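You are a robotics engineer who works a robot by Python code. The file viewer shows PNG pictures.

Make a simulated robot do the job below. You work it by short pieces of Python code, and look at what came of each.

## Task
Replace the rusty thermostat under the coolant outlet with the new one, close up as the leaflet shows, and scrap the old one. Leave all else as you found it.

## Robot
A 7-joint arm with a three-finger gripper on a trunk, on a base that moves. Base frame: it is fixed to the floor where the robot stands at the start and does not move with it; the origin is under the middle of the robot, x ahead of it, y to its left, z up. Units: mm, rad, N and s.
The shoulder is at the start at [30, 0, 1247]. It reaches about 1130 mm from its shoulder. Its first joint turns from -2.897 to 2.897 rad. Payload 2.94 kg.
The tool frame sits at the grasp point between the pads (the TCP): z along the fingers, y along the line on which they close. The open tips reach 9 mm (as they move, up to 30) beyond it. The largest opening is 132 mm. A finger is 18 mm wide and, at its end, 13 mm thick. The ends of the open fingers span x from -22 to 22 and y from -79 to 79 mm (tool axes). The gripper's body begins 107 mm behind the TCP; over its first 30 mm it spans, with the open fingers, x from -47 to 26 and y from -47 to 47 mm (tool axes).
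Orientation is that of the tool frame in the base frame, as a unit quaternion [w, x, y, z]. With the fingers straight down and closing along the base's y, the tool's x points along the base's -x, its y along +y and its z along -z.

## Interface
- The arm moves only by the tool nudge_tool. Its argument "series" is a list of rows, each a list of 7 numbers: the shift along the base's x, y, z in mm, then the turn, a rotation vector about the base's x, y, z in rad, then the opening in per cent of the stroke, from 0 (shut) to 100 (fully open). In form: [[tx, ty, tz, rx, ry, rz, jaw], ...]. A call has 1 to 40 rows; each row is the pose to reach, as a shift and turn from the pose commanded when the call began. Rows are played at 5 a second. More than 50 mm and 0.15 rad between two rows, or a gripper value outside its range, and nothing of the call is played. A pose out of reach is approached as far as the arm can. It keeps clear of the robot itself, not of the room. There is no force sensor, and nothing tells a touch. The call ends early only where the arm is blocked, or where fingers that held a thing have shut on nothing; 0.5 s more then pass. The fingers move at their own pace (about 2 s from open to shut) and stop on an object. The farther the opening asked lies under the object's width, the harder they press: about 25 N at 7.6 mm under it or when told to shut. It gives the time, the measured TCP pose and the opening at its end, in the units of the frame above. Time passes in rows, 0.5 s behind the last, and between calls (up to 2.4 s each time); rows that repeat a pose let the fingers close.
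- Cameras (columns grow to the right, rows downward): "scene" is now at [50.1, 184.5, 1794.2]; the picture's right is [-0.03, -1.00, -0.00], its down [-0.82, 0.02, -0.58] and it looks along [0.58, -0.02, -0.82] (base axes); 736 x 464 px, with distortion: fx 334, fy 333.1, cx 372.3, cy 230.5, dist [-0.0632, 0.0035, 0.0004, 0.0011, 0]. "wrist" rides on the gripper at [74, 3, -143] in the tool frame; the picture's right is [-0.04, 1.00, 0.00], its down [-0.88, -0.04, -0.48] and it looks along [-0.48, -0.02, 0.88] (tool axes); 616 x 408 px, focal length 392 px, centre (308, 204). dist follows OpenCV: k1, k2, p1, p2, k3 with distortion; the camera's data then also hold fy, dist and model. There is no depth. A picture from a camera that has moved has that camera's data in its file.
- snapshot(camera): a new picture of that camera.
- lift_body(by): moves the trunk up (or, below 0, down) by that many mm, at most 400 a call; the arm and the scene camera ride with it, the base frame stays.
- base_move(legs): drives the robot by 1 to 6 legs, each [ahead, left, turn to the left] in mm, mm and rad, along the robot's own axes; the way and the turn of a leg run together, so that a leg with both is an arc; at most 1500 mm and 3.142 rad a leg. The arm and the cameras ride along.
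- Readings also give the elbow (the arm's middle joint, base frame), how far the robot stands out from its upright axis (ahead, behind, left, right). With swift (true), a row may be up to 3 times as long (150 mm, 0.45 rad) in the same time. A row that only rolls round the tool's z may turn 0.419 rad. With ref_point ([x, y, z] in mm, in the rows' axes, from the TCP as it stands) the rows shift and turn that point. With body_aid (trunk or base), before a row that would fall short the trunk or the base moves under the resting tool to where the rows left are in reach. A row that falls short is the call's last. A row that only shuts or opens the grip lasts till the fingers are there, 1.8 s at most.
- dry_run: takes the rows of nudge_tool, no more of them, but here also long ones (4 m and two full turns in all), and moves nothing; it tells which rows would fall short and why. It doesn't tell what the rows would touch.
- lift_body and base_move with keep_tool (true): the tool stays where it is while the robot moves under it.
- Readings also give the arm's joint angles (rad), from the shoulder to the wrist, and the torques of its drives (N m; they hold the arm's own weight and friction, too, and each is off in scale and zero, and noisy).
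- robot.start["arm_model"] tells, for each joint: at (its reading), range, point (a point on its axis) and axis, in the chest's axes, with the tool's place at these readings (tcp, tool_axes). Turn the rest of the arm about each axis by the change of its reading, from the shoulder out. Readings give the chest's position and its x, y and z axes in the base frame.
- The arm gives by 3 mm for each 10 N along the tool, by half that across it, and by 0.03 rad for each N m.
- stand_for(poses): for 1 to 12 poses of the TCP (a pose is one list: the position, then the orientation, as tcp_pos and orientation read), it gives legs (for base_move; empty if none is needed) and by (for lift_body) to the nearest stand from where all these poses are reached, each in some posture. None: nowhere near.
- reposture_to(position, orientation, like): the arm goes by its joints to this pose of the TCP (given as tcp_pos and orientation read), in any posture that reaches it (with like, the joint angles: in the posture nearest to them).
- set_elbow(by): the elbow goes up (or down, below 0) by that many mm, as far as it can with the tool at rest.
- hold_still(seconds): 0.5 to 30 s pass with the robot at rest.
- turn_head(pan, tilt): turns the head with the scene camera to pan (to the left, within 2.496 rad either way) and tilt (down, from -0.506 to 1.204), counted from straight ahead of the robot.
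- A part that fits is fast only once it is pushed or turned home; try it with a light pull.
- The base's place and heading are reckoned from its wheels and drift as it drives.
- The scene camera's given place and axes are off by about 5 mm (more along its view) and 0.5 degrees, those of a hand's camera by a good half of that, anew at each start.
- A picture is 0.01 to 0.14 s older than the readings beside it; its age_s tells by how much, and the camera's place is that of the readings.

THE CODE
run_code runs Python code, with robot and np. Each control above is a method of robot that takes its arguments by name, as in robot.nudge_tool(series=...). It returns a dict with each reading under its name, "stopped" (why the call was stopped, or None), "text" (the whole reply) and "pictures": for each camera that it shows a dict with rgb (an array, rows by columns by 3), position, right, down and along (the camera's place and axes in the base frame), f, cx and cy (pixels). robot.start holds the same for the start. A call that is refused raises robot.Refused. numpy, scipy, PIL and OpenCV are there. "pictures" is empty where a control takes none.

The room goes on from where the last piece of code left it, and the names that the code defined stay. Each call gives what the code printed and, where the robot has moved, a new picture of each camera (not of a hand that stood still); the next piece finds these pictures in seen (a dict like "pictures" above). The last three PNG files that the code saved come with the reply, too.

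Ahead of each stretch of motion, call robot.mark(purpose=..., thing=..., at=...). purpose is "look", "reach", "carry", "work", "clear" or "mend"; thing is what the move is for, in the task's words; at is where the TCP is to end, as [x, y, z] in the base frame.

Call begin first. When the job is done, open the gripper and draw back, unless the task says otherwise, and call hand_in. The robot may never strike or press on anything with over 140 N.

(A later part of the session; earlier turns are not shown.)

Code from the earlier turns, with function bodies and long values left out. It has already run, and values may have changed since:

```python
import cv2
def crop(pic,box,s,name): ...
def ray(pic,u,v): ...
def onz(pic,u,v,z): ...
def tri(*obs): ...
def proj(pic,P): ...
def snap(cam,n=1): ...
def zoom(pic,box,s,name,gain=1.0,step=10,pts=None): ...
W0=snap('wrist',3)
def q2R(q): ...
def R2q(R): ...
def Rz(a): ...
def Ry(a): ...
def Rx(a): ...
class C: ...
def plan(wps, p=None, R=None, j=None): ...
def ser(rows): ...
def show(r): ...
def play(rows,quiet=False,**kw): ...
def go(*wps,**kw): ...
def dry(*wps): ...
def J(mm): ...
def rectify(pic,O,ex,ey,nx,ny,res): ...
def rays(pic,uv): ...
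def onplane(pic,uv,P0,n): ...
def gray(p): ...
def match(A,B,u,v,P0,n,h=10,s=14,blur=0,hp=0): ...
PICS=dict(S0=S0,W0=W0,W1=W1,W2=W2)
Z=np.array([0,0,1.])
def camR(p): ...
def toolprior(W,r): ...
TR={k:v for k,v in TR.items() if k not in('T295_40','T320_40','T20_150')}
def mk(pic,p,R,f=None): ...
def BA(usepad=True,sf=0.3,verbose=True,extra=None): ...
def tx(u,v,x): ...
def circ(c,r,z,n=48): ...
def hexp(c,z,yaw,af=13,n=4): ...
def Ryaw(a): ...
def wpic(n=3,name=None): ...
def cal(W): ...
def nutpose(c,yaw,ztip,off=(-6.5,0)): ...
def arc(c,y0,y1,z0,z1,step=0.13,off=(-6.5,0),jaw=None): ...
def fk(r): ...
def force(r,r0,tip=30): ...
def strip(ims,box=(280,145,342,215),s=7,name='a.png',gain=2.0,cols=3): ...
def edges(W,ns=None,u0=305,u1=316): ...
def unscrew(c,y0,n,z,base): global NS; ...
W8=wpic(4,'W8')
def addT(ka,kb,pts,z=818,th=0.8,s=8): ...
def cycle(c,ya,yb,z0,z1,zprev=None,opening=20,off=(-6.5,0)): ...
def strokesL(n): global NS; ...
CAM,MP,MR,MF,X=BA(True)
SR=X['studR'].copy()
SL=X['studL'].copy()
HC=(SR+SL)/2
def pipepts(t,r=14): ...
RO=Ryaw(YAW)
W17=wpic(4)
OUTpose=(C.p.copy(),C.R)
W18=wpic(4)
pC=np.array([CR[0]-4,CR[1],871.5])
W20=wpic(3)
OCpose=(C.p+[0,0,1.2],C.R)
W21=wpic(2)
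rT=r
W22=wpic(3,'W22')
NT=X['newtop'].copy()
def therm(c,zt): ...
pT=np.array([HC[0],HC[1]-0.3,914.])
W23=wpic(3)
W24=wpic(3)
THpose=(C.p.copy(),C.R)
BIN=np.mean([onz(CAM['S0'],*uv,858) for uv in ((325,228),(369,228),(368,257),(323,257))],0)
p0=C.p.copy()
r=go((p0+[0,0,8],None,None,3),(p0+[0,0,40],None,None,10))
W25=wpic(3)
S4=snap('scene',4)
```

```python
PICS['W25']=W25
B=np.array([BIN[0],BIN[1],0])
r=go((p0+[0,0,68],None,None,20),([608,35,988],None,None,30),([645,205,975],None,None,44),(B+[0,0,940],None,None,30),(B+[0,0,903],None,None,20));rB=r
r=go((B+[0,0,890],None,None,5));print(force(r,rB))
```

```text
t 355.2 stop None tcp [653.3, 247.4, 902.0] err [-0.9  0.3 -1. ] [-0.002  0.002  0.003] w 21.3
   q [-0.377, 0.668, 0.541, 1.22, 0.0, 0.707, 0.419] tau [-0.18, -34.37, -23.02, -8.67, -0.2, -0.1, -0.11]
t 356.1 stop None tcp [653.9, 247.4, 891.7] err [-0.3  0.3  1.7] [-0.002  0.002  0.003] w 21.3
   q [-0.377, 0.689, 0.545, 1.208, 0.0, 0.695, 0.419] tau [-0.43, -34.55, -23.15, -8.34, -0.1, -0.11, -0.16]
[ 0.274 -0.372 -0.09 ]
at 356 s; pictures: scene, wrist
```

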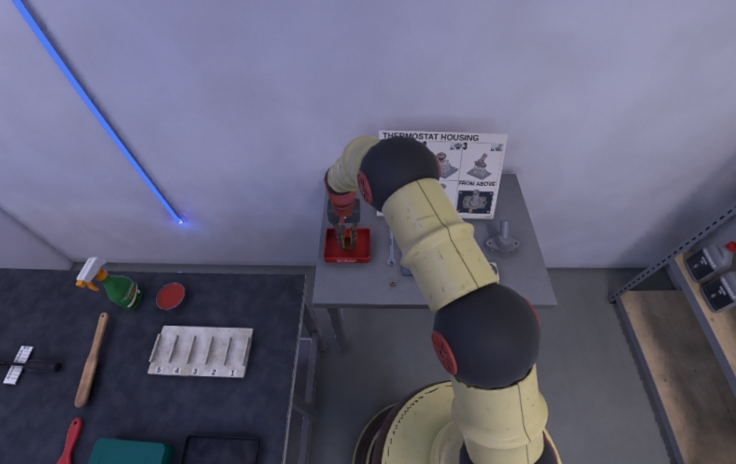

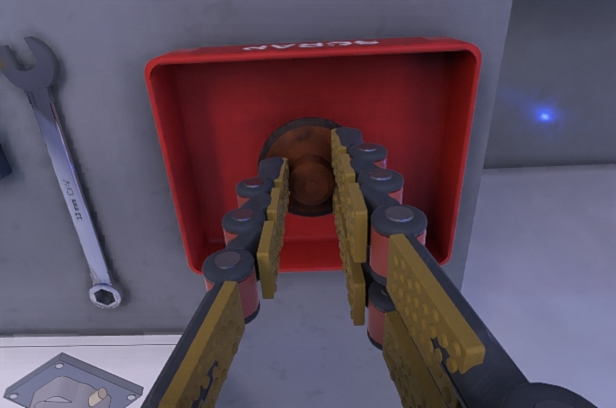

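```python
for z in (885,881,877):
    r=go((B+[0,0,z],None,None,3));F=force(r,rB);print(z,F)
    if F[2]>2.5:break
```

```text
t 356.7 stop None tcp [654.9, 247.2, 888.7] err [0.7 0.1 3.7] [-0.002  0.002  0.003] w 21.3
   q [-0.377, 0.696, 0.543, 1.203, -0.002, 0.696, 0.419] tau [-0.36, -29.14, -19.95, -7.37, -0.15, -0.54, -0.04]
885 [-1.422 -0.815  8.026]
at 357 s; pictures: scene, wrist
```

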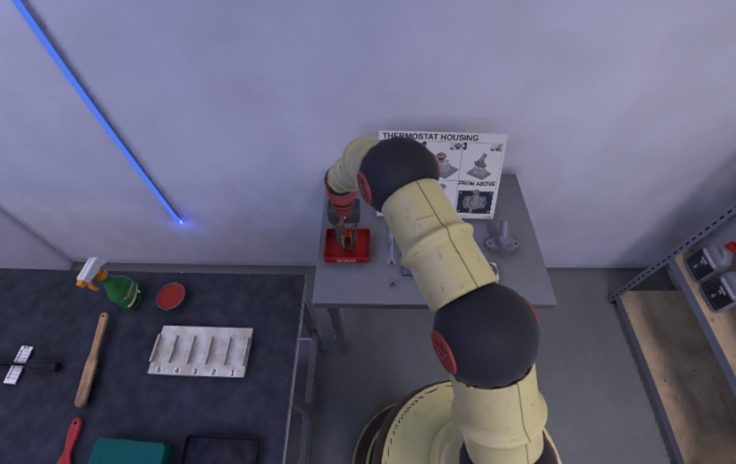

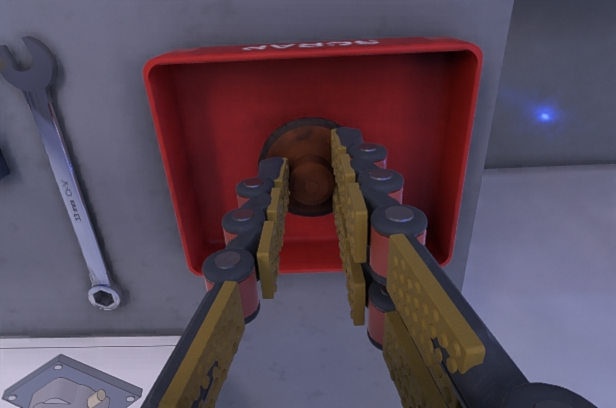

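```python
robot.mark(purpose='clear',thing='rusty thermostat',at=list(B+[0,0,930]))
r=go((B+[0,0,887.5],None,None),(None,None,J(34)),quiet=True)
pN=np.array([NT[0],NT[1]-0.4,893.])
robot.mark(purpose='reach',thing='new thermostat',at=list(pN))
r=go((B+[0,0,920],RO,None,17),([645,210,955],RO,None,30),([625,130,962],RO,None,44),([560,-130,958],RO,None,46),(pN+[3,10,42],RO,None,32),(pN+[0,0,18],RO,None,14));rN=r
W26=wpic(3,'W26');S5=snap('scene',4)
zoom(W26,(200,80,420,240),6,'a.png',1.2,20,pts=proj(cal(W26),np.r_[therm(NT,873.2)[[*range(24),-1]],circ(NT,26.5,855)]))
zoom(S5,(310,205,530,300),6,'c.png',1.7)
```

```text
t 362.3 stop None tcp [544.1, -194.2, 910.8] err [ 2.   1.7 -0.2] [-0.002 -0.002  0.001] w 34.5
   q [0.363, 0.393, 0.688, 1.543, 0.0, 0.513, -0.323] tau [-0.47, -26.7, -20.17, -5.95, -0.09, -0.1, -0.09]
at 362 s; pictures: scene, wrist, a.png, c.png
```

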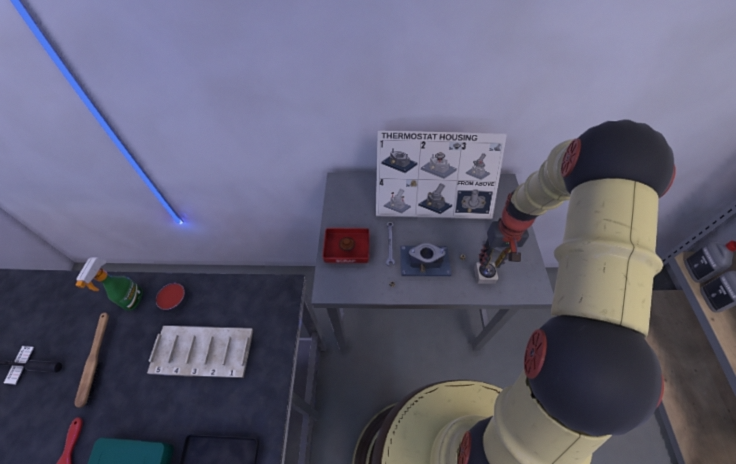

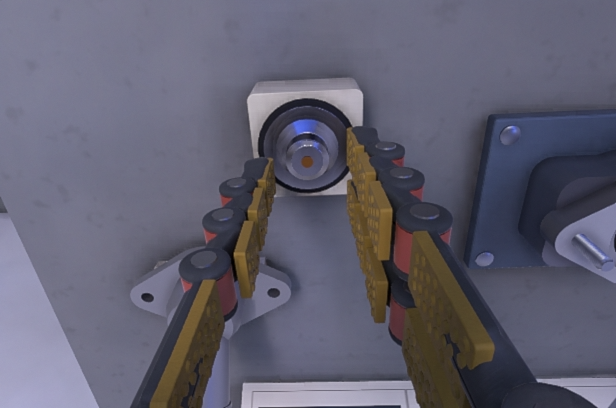

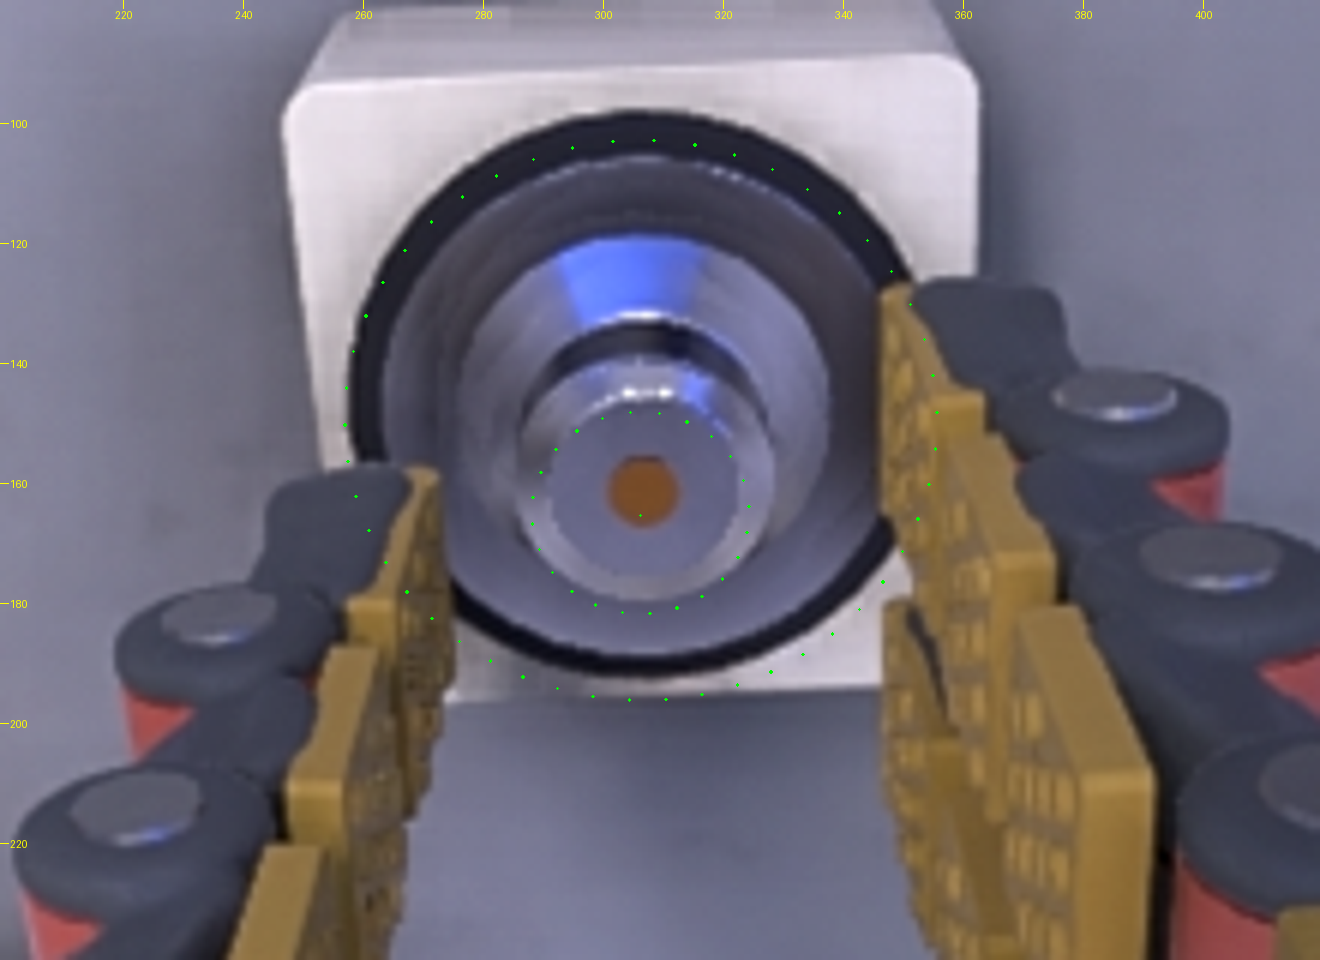

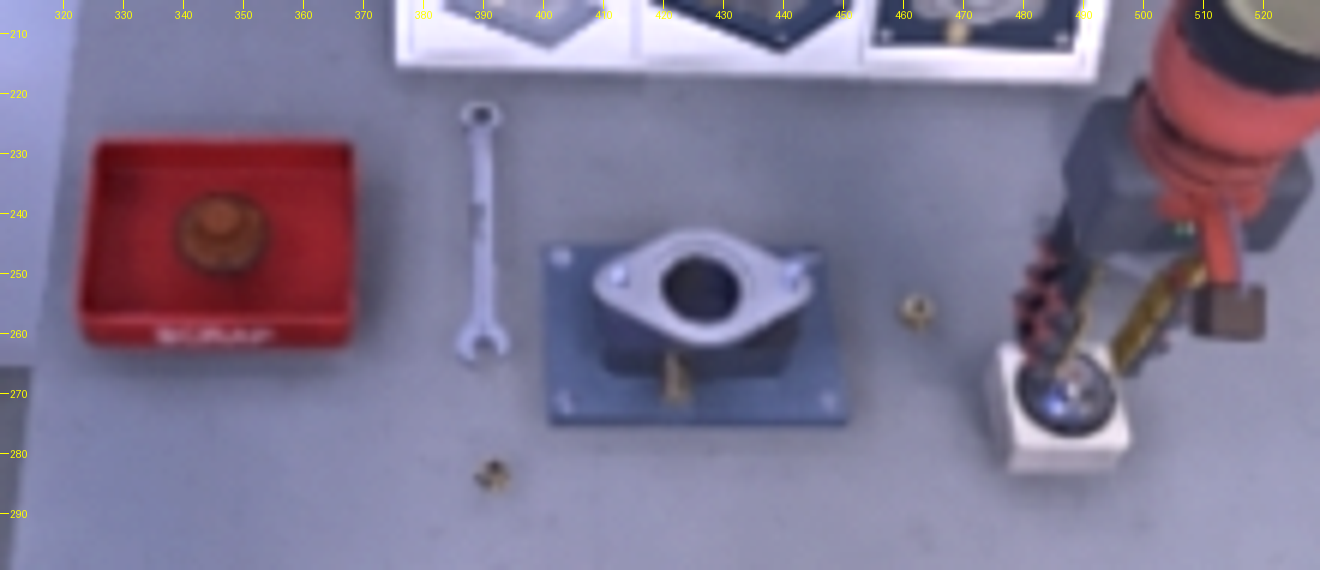

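```python
TC=mk(W0,MP,MR,MF)
def tz(u,v,z): return onplane(TC,np.array([[u,v]]),[0,0,z],Z)[0]
TR['newtop']['W26']=(306.7,161.5)
print(tri((CAM['W7'],605,52.5),(CAM['W8'],530.5,247),(cal(W26),306.7,161.5)),proj(cal(W26),np.array([X['riv1'],X['riv2']])))
a=tz(306.7,161.5,37.6);b=tz(311.3,186.3,18.7);print(a,b)
d=C.R.apply(a-[0,0.35,19.3]);print(d)
r=go((C.p+d*[.75,.75,1],RO,J(29),7));W27=wpic(3)
zoom(W27,(200,80,420,240),6,'a.png',1.2,20,pts=[(311.3,186.3)])
```

```text
(array([ 540.937, -195.572,  871.808]), [0.6, 0.2, 0.5]) [[483.524 257.784]
 [509.387 133.32 ]]
[ 3.624 -1.227 37.6  ] [-0.963  0.653 18.7  ]
[ -3.688  -1.42  -18.3  ]
t 363.2 stop None tcp [538.4, -195.3, 894.3] err [-0.9  1.6  1.6] [0.002 0.004 0.003] w 28.8
   q [0.37, 0.419, 0.7, 1.534, 0.002, 0.487, -0.33] tau [-0.05, -27.69, -20.05, -5.93, -0.07, -0.07, -0.11]
at 363 s; pictures: scene, wrist, a.png
```

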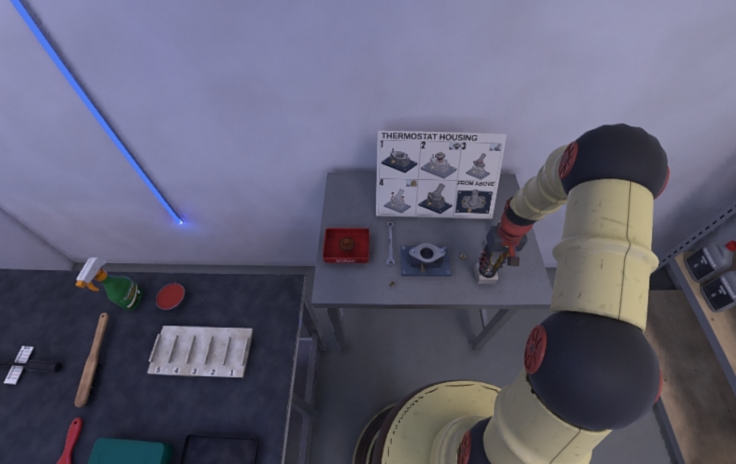

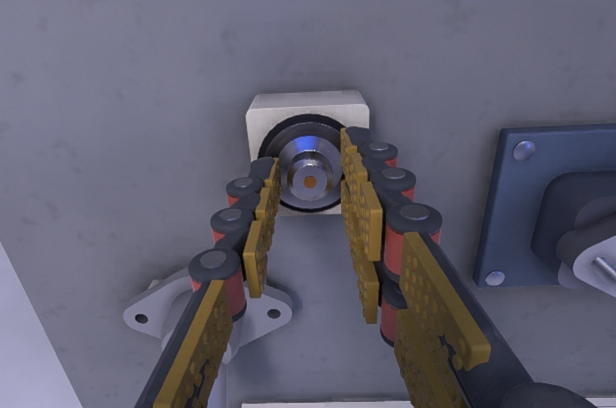

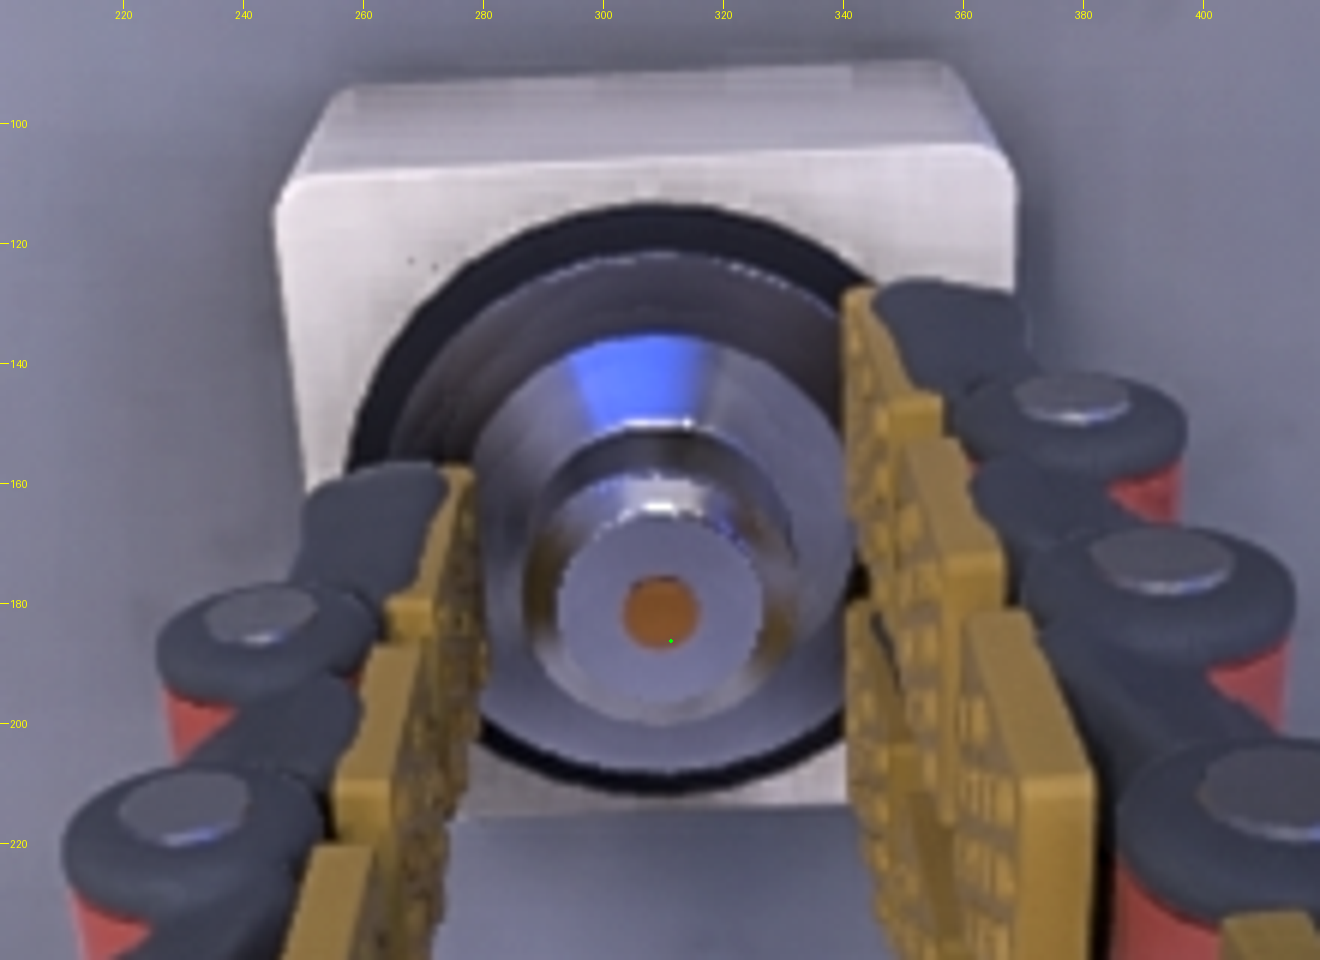

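```python
r=go((C.p+[0,-0.5,-2],RO,None),(None,None,0));print(force(r,rN));W28=wpic(3)
p0=C.p.copy()
robot.mark(purpose='carry',thing='new thermostat',at=list(THpose[0]))
r=go((p0+[0,0,8],None,None,4),(p0+[0,0,44],None,None,9));print(force(r,rN));W29=wpic(3)
strip([W24,W28,W29],box=(230,80,390,240),s=3,gain=1.3,name='c.png')
```

```text
t 364.3 stop None tcp [539.3, -196.9, 890.4] err [-0.   0.5 -0.3] [0.002 0.004 0.003] w 21.8
   q [0.372, 0.428, 0.702, 1.529, 0.003, 0.483, -0.333] tau [-0.48, -26.83, -20.54, -6.29, -0.04, 0.01, -0.12]
[ 0.112 -0.22  -1.005]
t 366.0 stop None tcp [540.1, -196.8, 933.7] err [ 0.8  0.6 -1. ] [0.002 0.004 0.003] w 21.8
   q [0.37, 0.356, 0.672, 1.564, 0.002, 0.55, -0.332] tau [-0.63, -27.45, -21.33, -7.48, -0.23, 0.08, -0.07]
[ 0.138  0.238 -2.961]
at 366 s; pictures: scene, wrist, c.png
```

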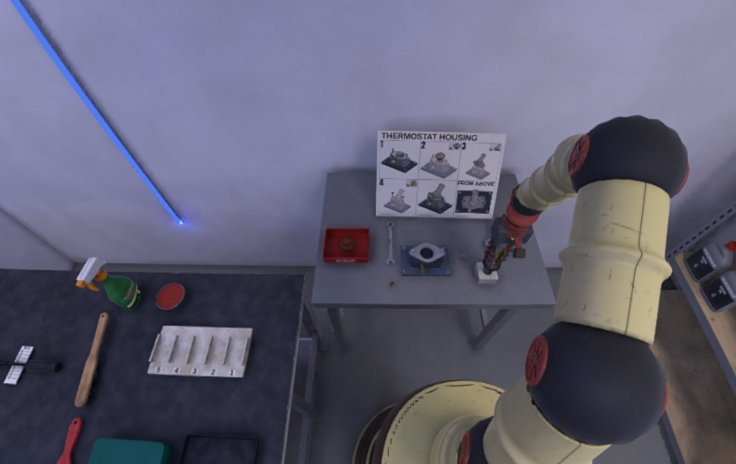

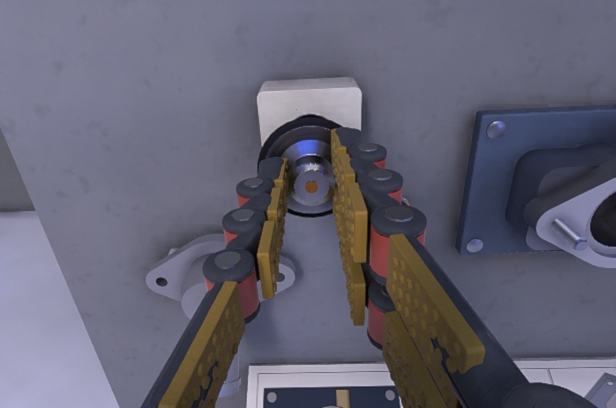

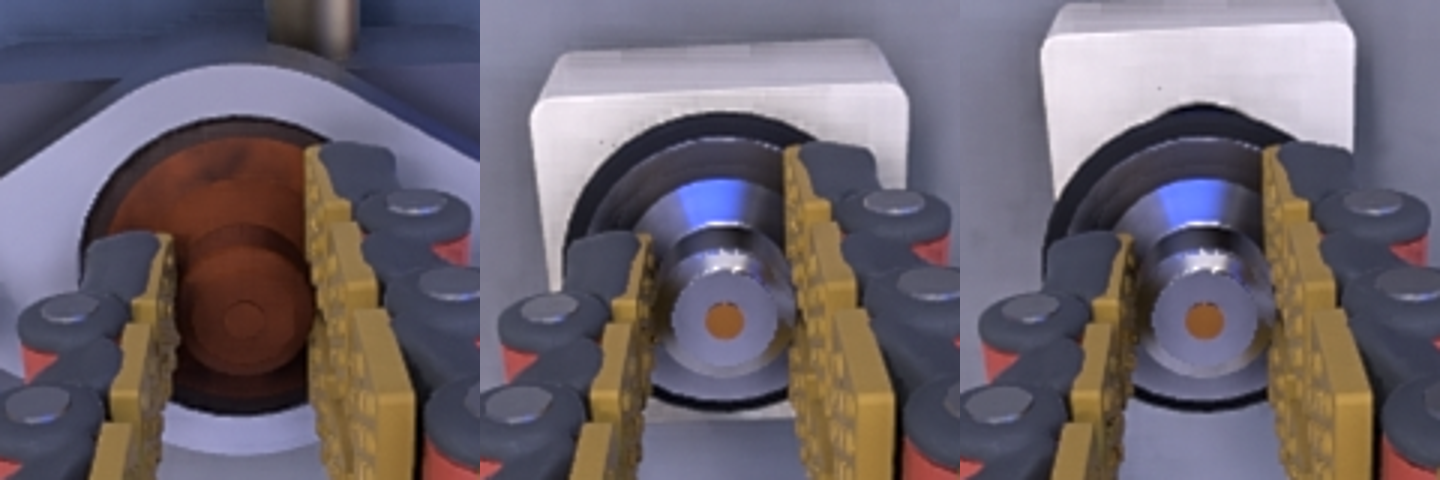

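```python
def relerr(Wr,W,feats,tp_ref,tp=None,h=9):
    A,Bc=cal(Wr),cal(W);ds=[];Ps=[]
    for u,v,z in feats:
        q,c=match(A,Bc,u,v,[0,0,z],Z,h=h,s=10)
        if q is None: print('  no',u,v);continue
        d=onz(Bc,*q,z)-onz(A,u,v,z);print('  ',(u,v,z),round(c,2),d[:2])
        if c>0.7: ds.append(d);Ps.append(onz(A,u,v,z))
    e=np.mean(ds,0);tp=tp_ref if tp is None else tp
    off=(W['tp']+W['tR'].apply(tp)-e)-(Wr['tp']+Wr['tR'].apply(tp_ref))
    Pc=np.array(Ps)-np.mean(Ps,0);dd=np.array(ds)-e
    ye=np.sum(Pc[:,0]*dd[:,1]-Pc[:,1]*dd[:,0])/np.sum(Pc[:,:2]**2)
    yaw=(W['tR']*Wr['tR'].inv()).as_rotvec()[2]-ye
    print('offset',off,'yaw',round(yaw,4));return off,yaw
pS=np.array([HC[0]+0.3,HC[1]-0.6,913.5])
r=go(([548,-185,965],None,None,30),([575,-100,985],None,None,42),(pS+[-4,-12,70],None,None,36),(pS+[0,0,55],None,None,20),(pS+[0,0,39],None,None,10))
W30=wpic(3)
off,_=relerr(W25,W30,[(219,135,878),(311,84,878),(404,128,878),(199,57,830),(419,46,830),(229,159,900),(394,152,900)],[0,0,39])
if np.linalg.norm(off[:2])<4:
    r=go((pS+[-.6*off[0],-.6*off[1],7.5],None,None,8));rS=r
    W31=wpic(3)
    off,_=relerr(W24,W31,[(200,166,878),(310,102,878),(421,158,878),(262,112,875),(360,108,875),(209,194,900)],[0,0,39],[0.4,0,39])
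    strip([W24,W31],box=(180,60,440,250),s=3,gain=1.3,name='c.png')
```

```text
t 369.3 stop None tcp [599.4, -5.9, 953.5] err [1.2 2.5 1. ] [0.    0.004 0.003] w 21.8
   q [0.014, 0.372, 0.637, 1.522, 0.002, 0.611, 0.024] tau [0.0, -27.88, -21.76, -7.22, -0.18, 0.02, -0.11]
   (219, 135, 878) 0.98 [-0.299  0.173]
   (311, 84, 878) 0.98 [-0.276  0.168]
   (404, 128, 878) 0.99 [-0.006  0.559]
   (199, 57, 830) 0.91 [-0.199 -0.013]
   (419, 46, 830) 0.98 [-0.51   0.525]
   (229, 159, 900) 0.92 [ 0.021 -0.112]
   (394, 152, 900) 0.76 [0.045 0.709]
offset [0.705 2.594 0.092] yaw -0.0005
t 370.5 stop None tcp [597.8, -8.7, 919.2] err [ 0.   1.3 -1.8] [0.    0.    0.003] w 21.8
   q [0.017, 0.417, 0.661, 1.503, 0.0, 0.552, 0.023] tau [-0.29, -27.93, -20.94, -7.41, -0.18, 0.04, -0.09]
   (200, 166, 878) 0.99 [ 0.529 -0.027]
   (310, 102, 878) 0.99 [ 0.273 -0.299]
   (421, 158, 878) 0.99 [ 0.031 -0.464]
   (262, 112, 875) 0.99 [0.08  0.473]
   (360, 108, 875) 0.99 [ 0.004 -0.532]
   (209, 194, 900) 0.85 [0.158 0.306]
offset [ 1.473 -0.966  5.731] yaw -0.0028
at 370 s; pictures: scene, wrist, c.png
```

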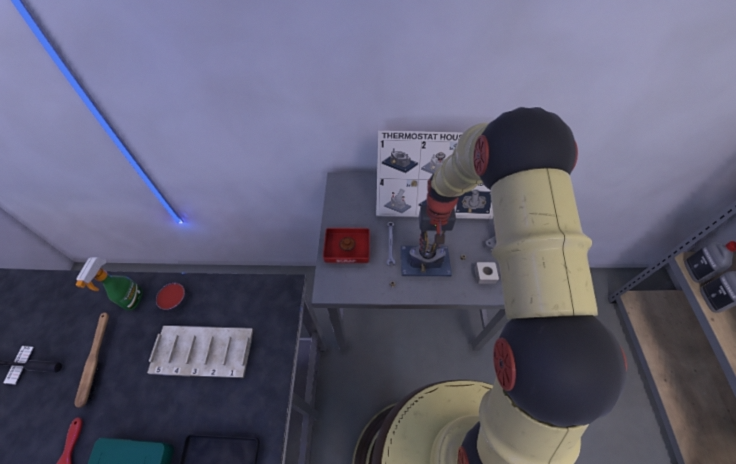

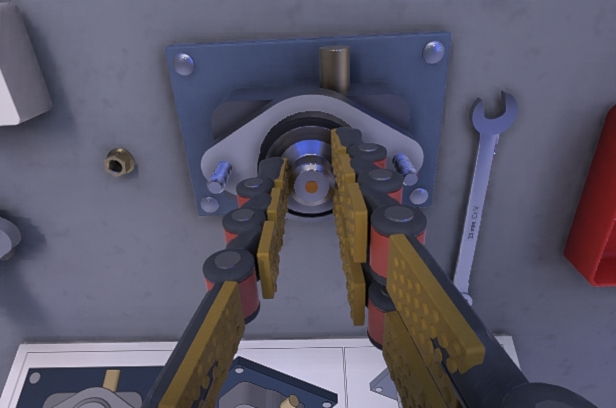

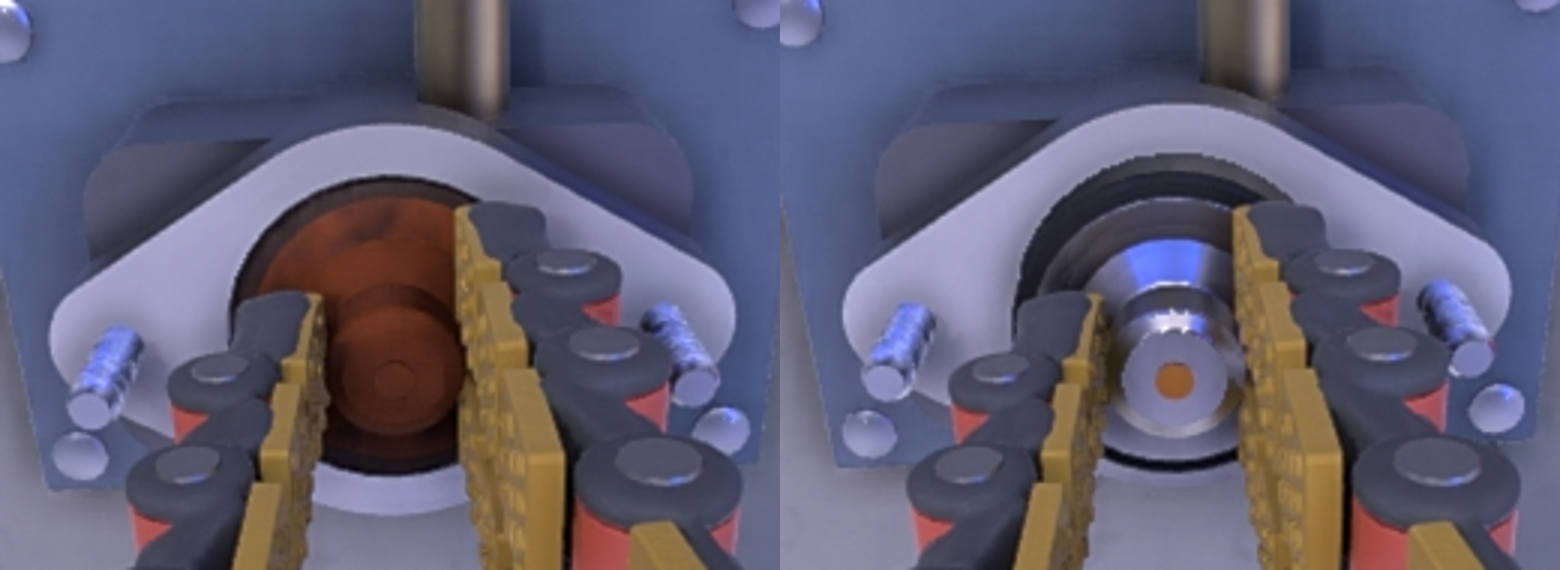

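```python
p=C.p+[-1.3,0.6,0]
robot.mark(purpose='work',thing='new thermostat',at=[p[0],p[1],913])
r=go((p+[0,0,-0.7],None,None),([p[0],p[1],911],None,None,2));print(force(r,rS))
W32=wpic(3)
off,_=relerr(W24,W32,[(200,166,878),(310,102,878),(421,158,878),(262,112,875),(360,108,875),(209,194,900)],[0,0,39],[0.4,0,39])
strip([W24,W32],box=(180,60,440,250),s=3,gain=1.3,name='c.png')
```

```text
t 371.9 stop None tcp [596.7, -8.5, 911.9] err [0.2 0.9 0.9] [0.    0.    0.003] w 21.8
   q [0.017, 0.428, 0.668, 1.501, 0.0, 0.538, 0.023] tau [-0.73, -24.95, -18.84, -5.94, -0.05, 0.03, -0.16]
[ 0.007 -0.8    5.02 ]
   (200, 166, 878) 0.99 [ 1.034 -0.147]
   (310, 102, 878) 0.99 [0.738 0.288]
   (421, 158, 878) 0.99 [0.957 0.012]
   (262, 112, 875) 1.0 [0.574 0.468]
   (360, 108, 875) 0.99 [ 0.439 -0.493]
   (209, 194, 900) 0.87 [0.655 0.223]
offset [-0.321 -0.771 -1.564] yaw -0.0007
at 372 s; pictures: scene, wrist, c.png
```

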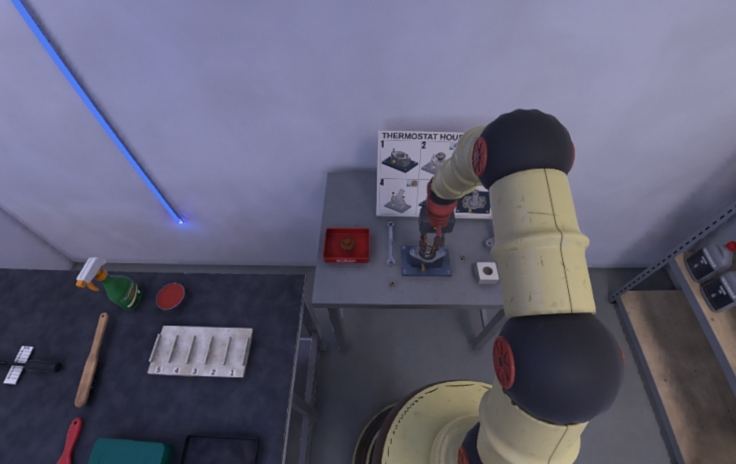

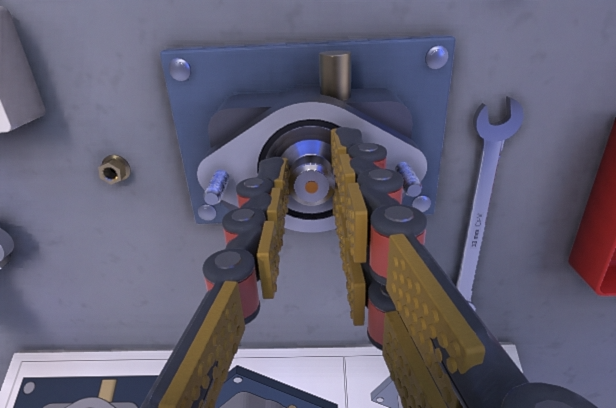

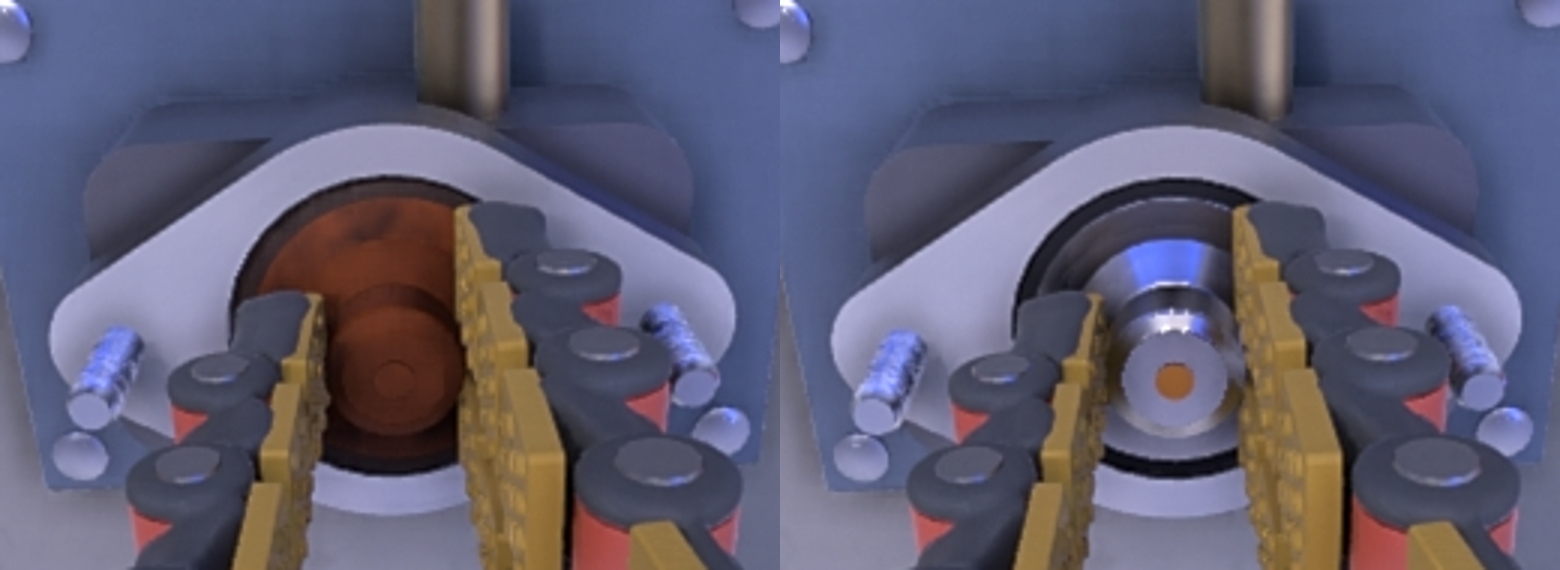

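```python
r=go((C.p+[0,0,-2.5],None,None,1.3));print(force(r,rS))
robot.mark(purpose='clear',thing='new thermostat',at=[C.p[0],C.p[1],937])
r=go((C.p+[0,0,3.3],None,None),(None,None,J(33)),([C.p[0],C.p[1],937],None,J(36),13))
W33=wpic(3)
strip([W22,W33],box=(180,60,440,250),s=3,gain=1.3,name='c.png')
off,_=relerr(W22,W33,[(207,152,878),(305,92,878),(405,143,878),(216,175,900)],[0,0,39])
zoom(W33,(200,80,420,240),6,'a.png',1.4,20)
```

```text
t 372.5 stop None tcp [596.7, -8.5, 911.9] err [0.2 0.9 3.4] [0.    0.    0.003] w 21.8
   q [0.017, 0.431, 0.667, 1.497, 0.002, 0.539, 0.023] tau [-0.26, -22.82, -17.38, -5.45, -0.24, -0.47, -0.14]
[-1.565  0.257 10.124]
t 374.3 stop None tcp [596.8, -10.4, 935.9] err [ 0.3 -1.  -1.1] [-0.002  0.     0.003] w 36.4
   q [0.019, 0.389, 0.653, 1.518, -0.002, 0.574, 0.023] tau [-0.36, -27.55, -20.85, -6.84, -0.22, 0.0, -0.07]
   (207, 152, 878) 0.99 [ 0.126 -0.11 ]
   (305, 92, 878) 0.99 [ 0.327 -0.57 ]
   (405, 143, 878) 0.58 [-0.02  -1.009]
   (216, 175, 900) 0.82 [ 0.116 -0.569]
offset [ 0.767 -4.017 -1.694] yaw 0.0015
at 374 s; pictures: scene, wrist, c.png, a.png
```

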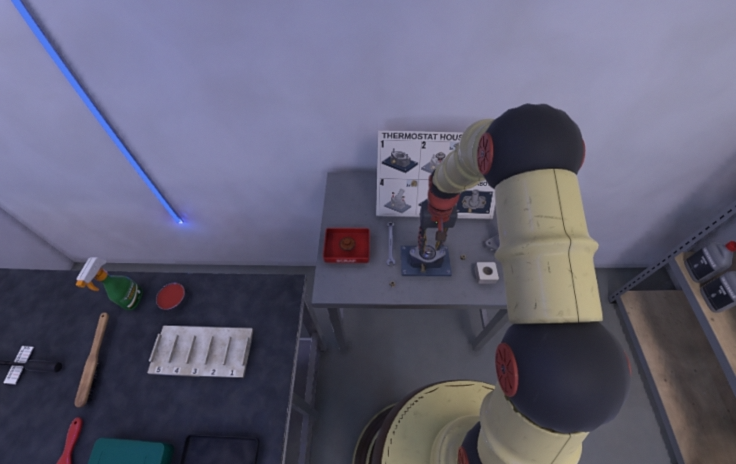

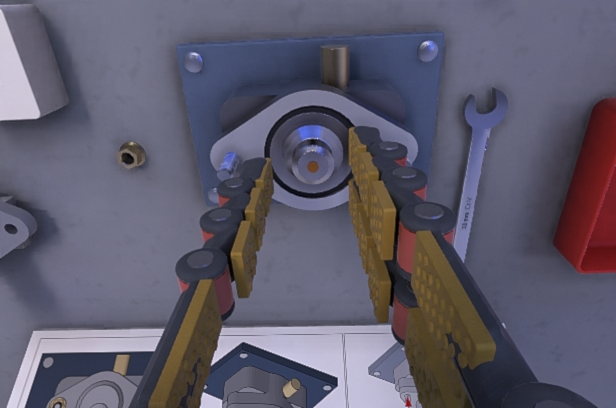

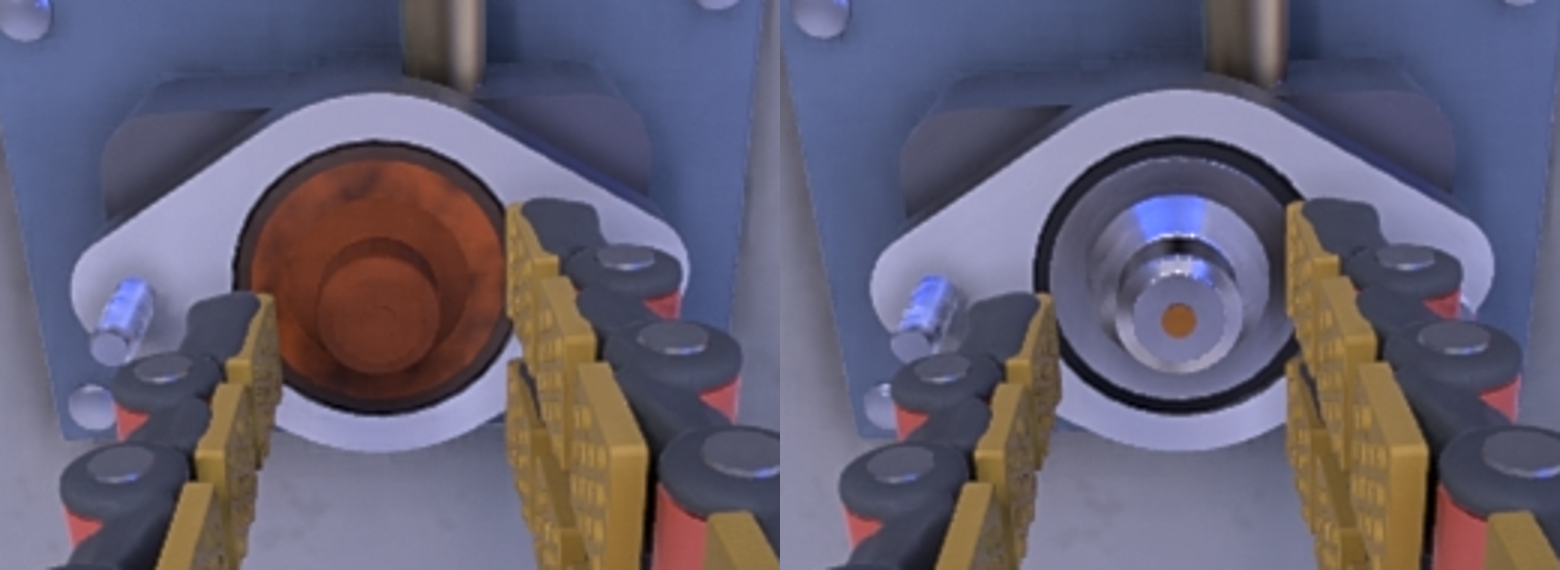

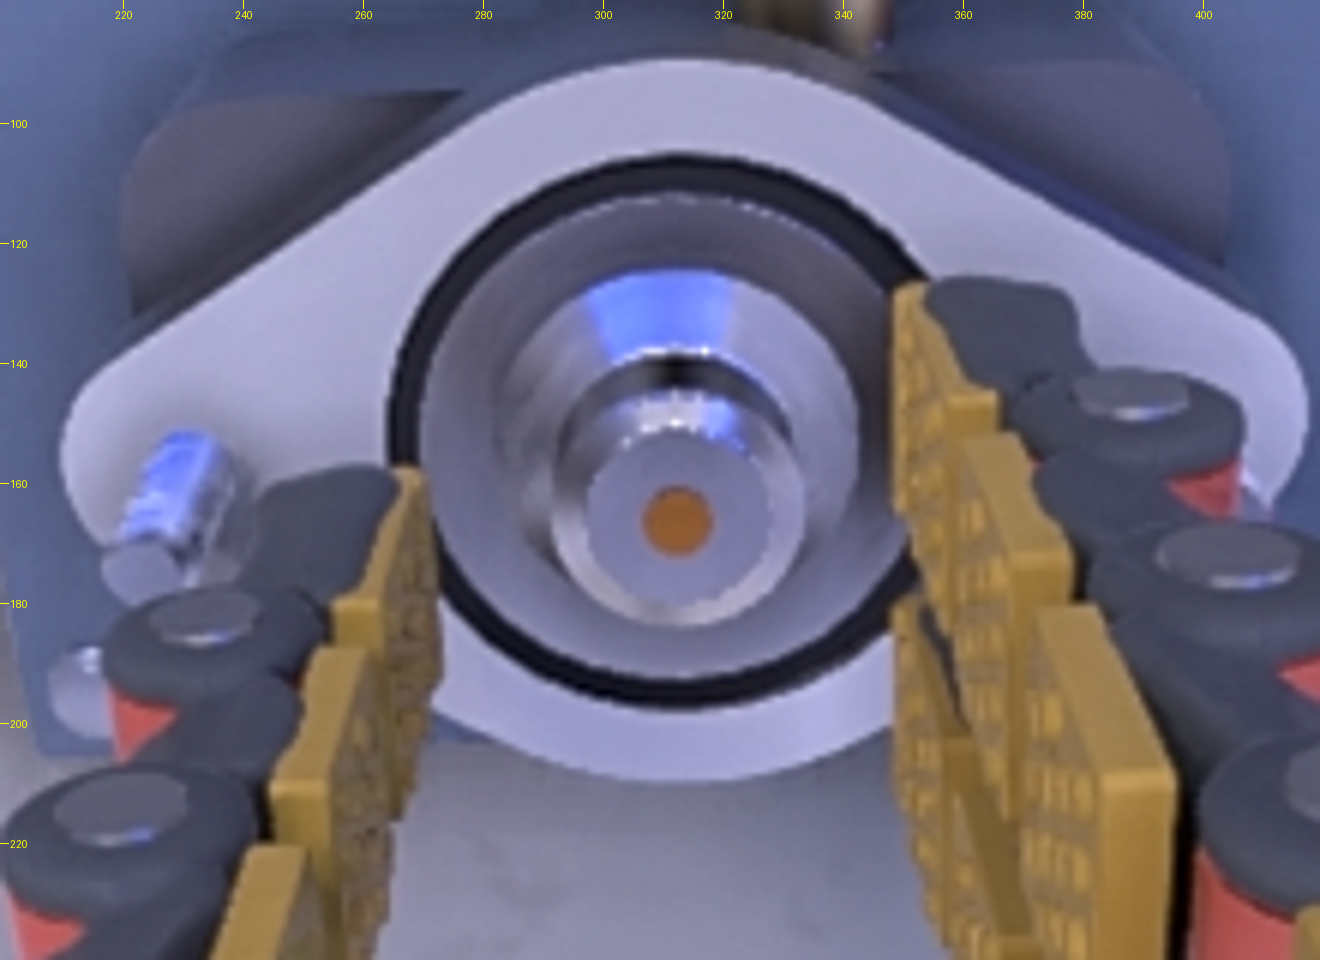

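```python
pC2=OCpose[0]+[0,0,1]
robot.mark(purpose='reach',thing='coolant outlet',at=list(pC2))
r=go(([600,-35,955],RO,J(42),30),([622,-205,962],RO,J(60),44),(pC2+[-10,2,78],RO,None,36),(pC2+[0,0,35],RO,None,23),(pC2,RO,J(58),10))
W34=wpic(3)
strip([W20,W34],box=(180,80,440,360),s=3,gain=1.6,name='c.png')
def pxshift(A,B,pts,h=9,s=10):
    o=[]
    for u,v in pts:
        a=gray(A)[v-h:v+h+1,u-h:u+h+1];b=gray(B)[v-h-s:v+h+s+1,u-h-s:u+h+s+1]
        m=cv2.matchTemplate(b,a,cv2.TM_CCOEFF_NORMED);j,i=np.unravel_index(m[1:-1,1:-1].argmax(),(2*s-1,2*s-1));i+=1;j+=1
        dx=.5*(m[j,i-1]-m[j,i+1])/(m[j,i-1]-2*m[j,i]+m[j,i+1]);dy=.5*(m[j-1,i]-m[j+1,i])/(m[j-1,i]-2*m[j,i]+m[j+1,i])
        o.append([u,v,i-s+dx,j-s+dy,m[j,i]])
    return np.array(o)
OF=[(311,151),(313,198),(281,322),(355,319),(283,339),(353,337),(310,96)]
print(pxshift(W20,W34,OF,h=12))
```

```text
t 378.3 stop None tcp [648.2, -274.8, 874.4] err [0.3 0.7 1.2] [0.    0.004 0.001] w 57.1
   q [0.421, 0.735, 0.541, 1.175, 0.0, 0.689, -0.379] tau [-0.25, -34.56, -22.35, -8.08, -0.16, -0.02, -0.05]
[[311.    151.      1.337   1.664   0.974]
 [313.    198.      3.381   1.549   0.986]
 [281.    322.      2.982   2.003   0.987]
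 [355.    319.      3.345   0.426   0.938]
 [283.    339.      3.05    1.983   0.983]
 [353.    337.      2.781   1.213   0.906]
 [310.     96.      2.98    1.203   0.963]]
at 378 s; pictures: scene, wrist, c.png
```

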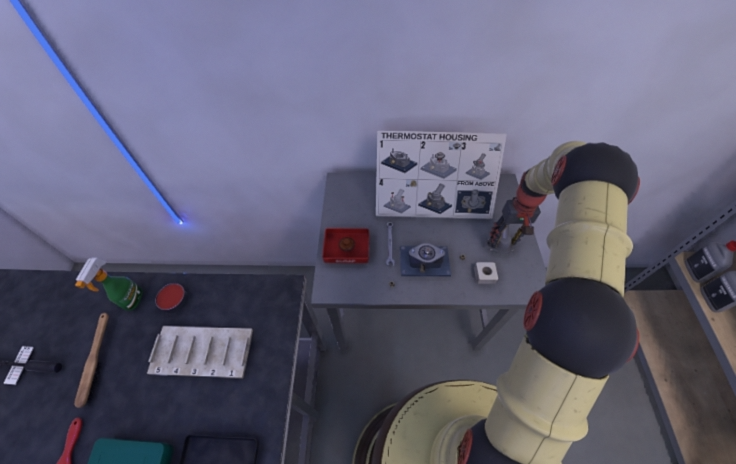

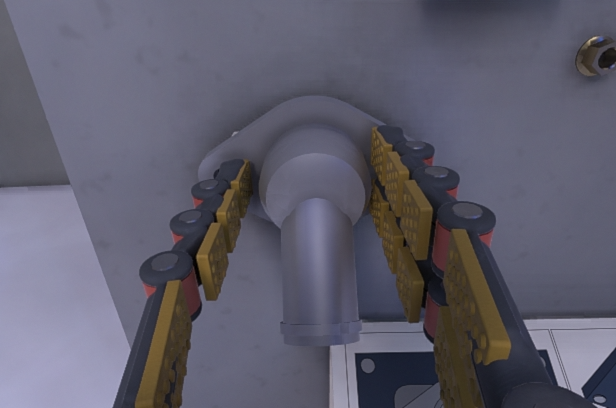

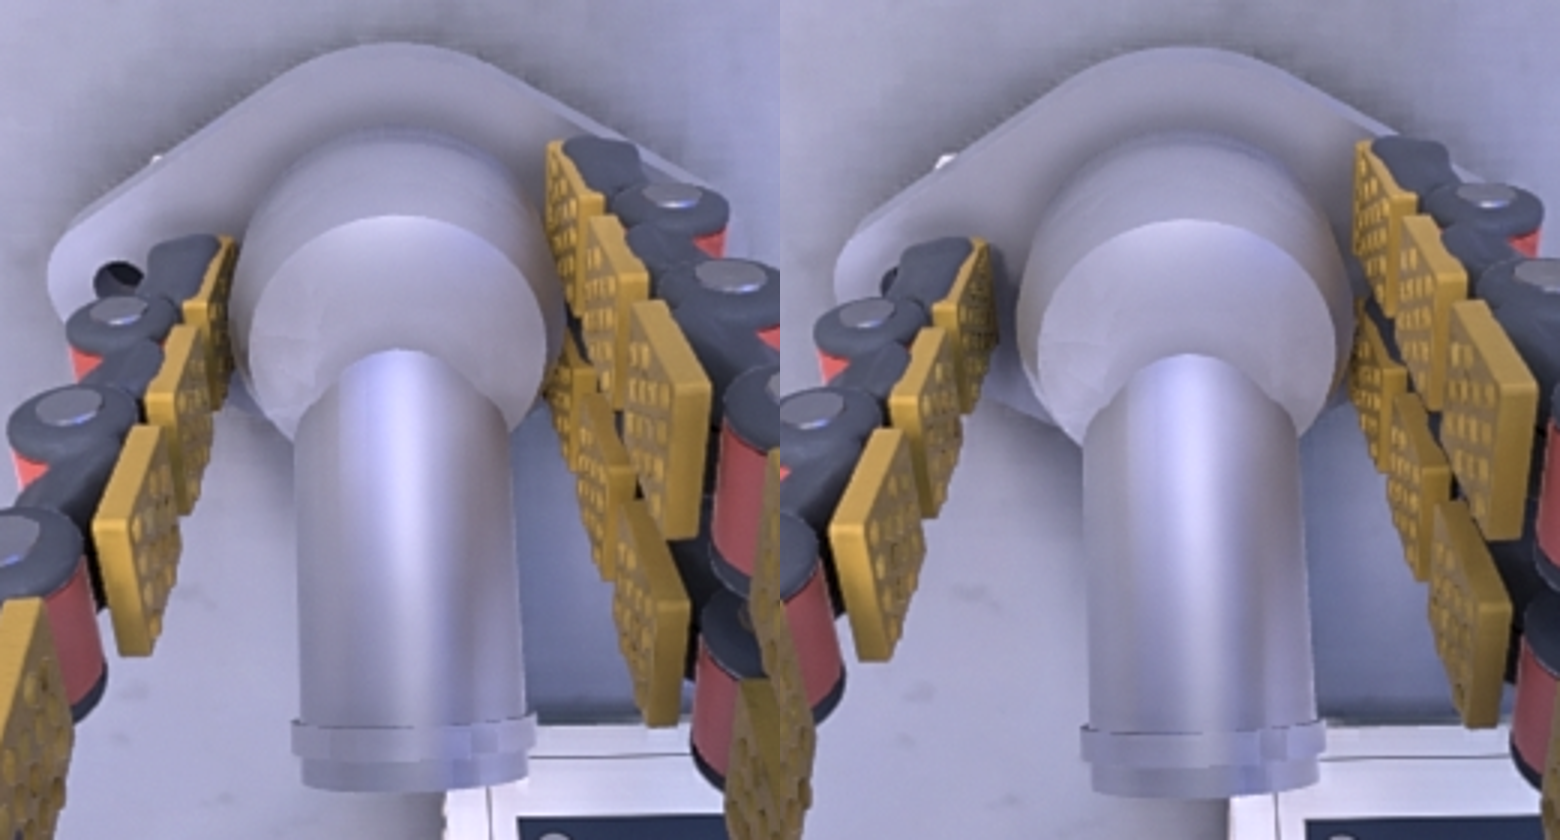

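```python
r=go((C.p+[0.6,1.1,0],None,None),(None,None,0))
W35=wpic(3);print(pxshift(W17,W35,OF+[(219,172)],h=12))
pO=OUTpose[0]
robot.mark(purpose='carry',thing='coolant outlet',at=list(pO))
p0=C.p.copy()
r=go((p0+[0,0,8],None,None,8),(p0+[0,2,40],None,None,18),([638,-215,948],RO,None,35),([604,-55,962],RO,None,42),(pO+[0,-8,41],RO,None,22),(pO+[0,-0.8,36],RO,None,5),(pO+[0,-0.8,28],RO,None,4));rO2=r
W36=wpic(4);print(pxshift(W17,W36,OF+[(219,172)],h=12))
off,yaw=relerr(W18,W36,[(199,57,830),(416,47,830),(329,44,850),(187,43,830),(429,32,830),(141,144,822),(470,100,822),(245,90,865),(380,88,865)],[0,0,42])
off,yaw=relerr(W17,W36,[(184,63,830),(433,52,830),(335,48,850),(168,48,830),(450,34,830),(120,163,822),(495,112,822),(235,102,865),(395,97,865)],[0,0,42])
strip([W18,W36],box=(160,30,460,260),s=2,gain=1.6,name='c.png')
```

```text
t 379.8 stop None tcp [648.4, -273.3, 873.7] err [-0.1  1.1  0.5] [0.002 0.002 0.001] w 48.8
   q [0.419, 0.733, 0.543, 1.176, 0.003, 0.688, -0.38] tau [-0.23, -33.83, -23.48, -8.77, -0.17, -0.14, -0.06]
[[311.    151.     -0.046   0.921   0.979]
 [313.    198.     -0.583   1.151   0.984]
 [281.    322.     -0.578   2.16    0.856]
 [355.    319.     14.299   1.746   0.219]
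 [283.    339.      9.443   3.4     0.852]
 [353.    337.    -20.337   2.639   0.812]
 [310.     96.      3.218   1.317   0.87 ]
 [219.    172.    -10.011  -2.899   0.558]]
t 383.9 stop None tcp [597.0, -8.1, 947.0] err [-0.9  0.4 -1. ] [0.002 0.002 0.001] w 48.8
   q [0.017, 0.375, 0.644, 1.524, 0.005, 0.599, 0.019] tau [-0.43, -27.82, -22.28, -8.24, -0.19, -0.04, 0.0]
[[311.    151.      0.416   1.037   0.996]
 [313.    198.      0.106   1.142   0.997]
 [281.    322.     -2.138   9.592   0.796]
 [355.    319.      1.142   9.989   0.223]
 [283.    339.     10.317   1.653   0.668]
 [353.    337.    -24.876   2.935   0.862]
 [310.     96.     -2.731  -8.21    0.947]
 [219.    172.    -11.478  -2.615   0.525]]
   (199, 57, 830) 0.92 [ 1.025 -1.122]
   (416, 47, 830) 0.95 [ 1.016 -0.587]
   (329, 44, 850) 0.96 [ 0.943 -0.561]
   (187, 43, 830) 0.88 [ 0.819 -0.801]
   (429, 32, 830) 0.96 [ 0.617 -0.631]
   (141, 144, 822) 0.93 [ 1.322 -1.562]
   (470, 100, 822) 0.96 [ 1.165 -0.401]
   (245, 90, 865) 0.96 [ 0.909 -1.345]
   (380, 88, 865) 0.96 [ 0.473 -1.018]
offset [-0.781  0.468 -7.856] yaw 0.001
   (184, 63, 830) 0.94 [ 0.715 -0.849]
   (433, 52, 830) 0.95 [ 0.728 -0.398]
   (335, 48, 850) 0.93 [ 0.634 -0.643]
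   (168, 48, 830) 0.9 [ 0.595 -0.471]
   (450, 34, 830) 0.95 [ 0.523 -0.522]
   (120, 163, 822) 0.95 [ 0.676 -0.381]
   (495, 112, 822) 0.97 [ 0.628 -0.192]
   (235, 102, 865) 0.78 [0.1   0.124]
  no 395 97
offset [-1.665  1.161 27.905] yaw 0.0014
at 384 s; pictures: scene, wrist, c.png
```

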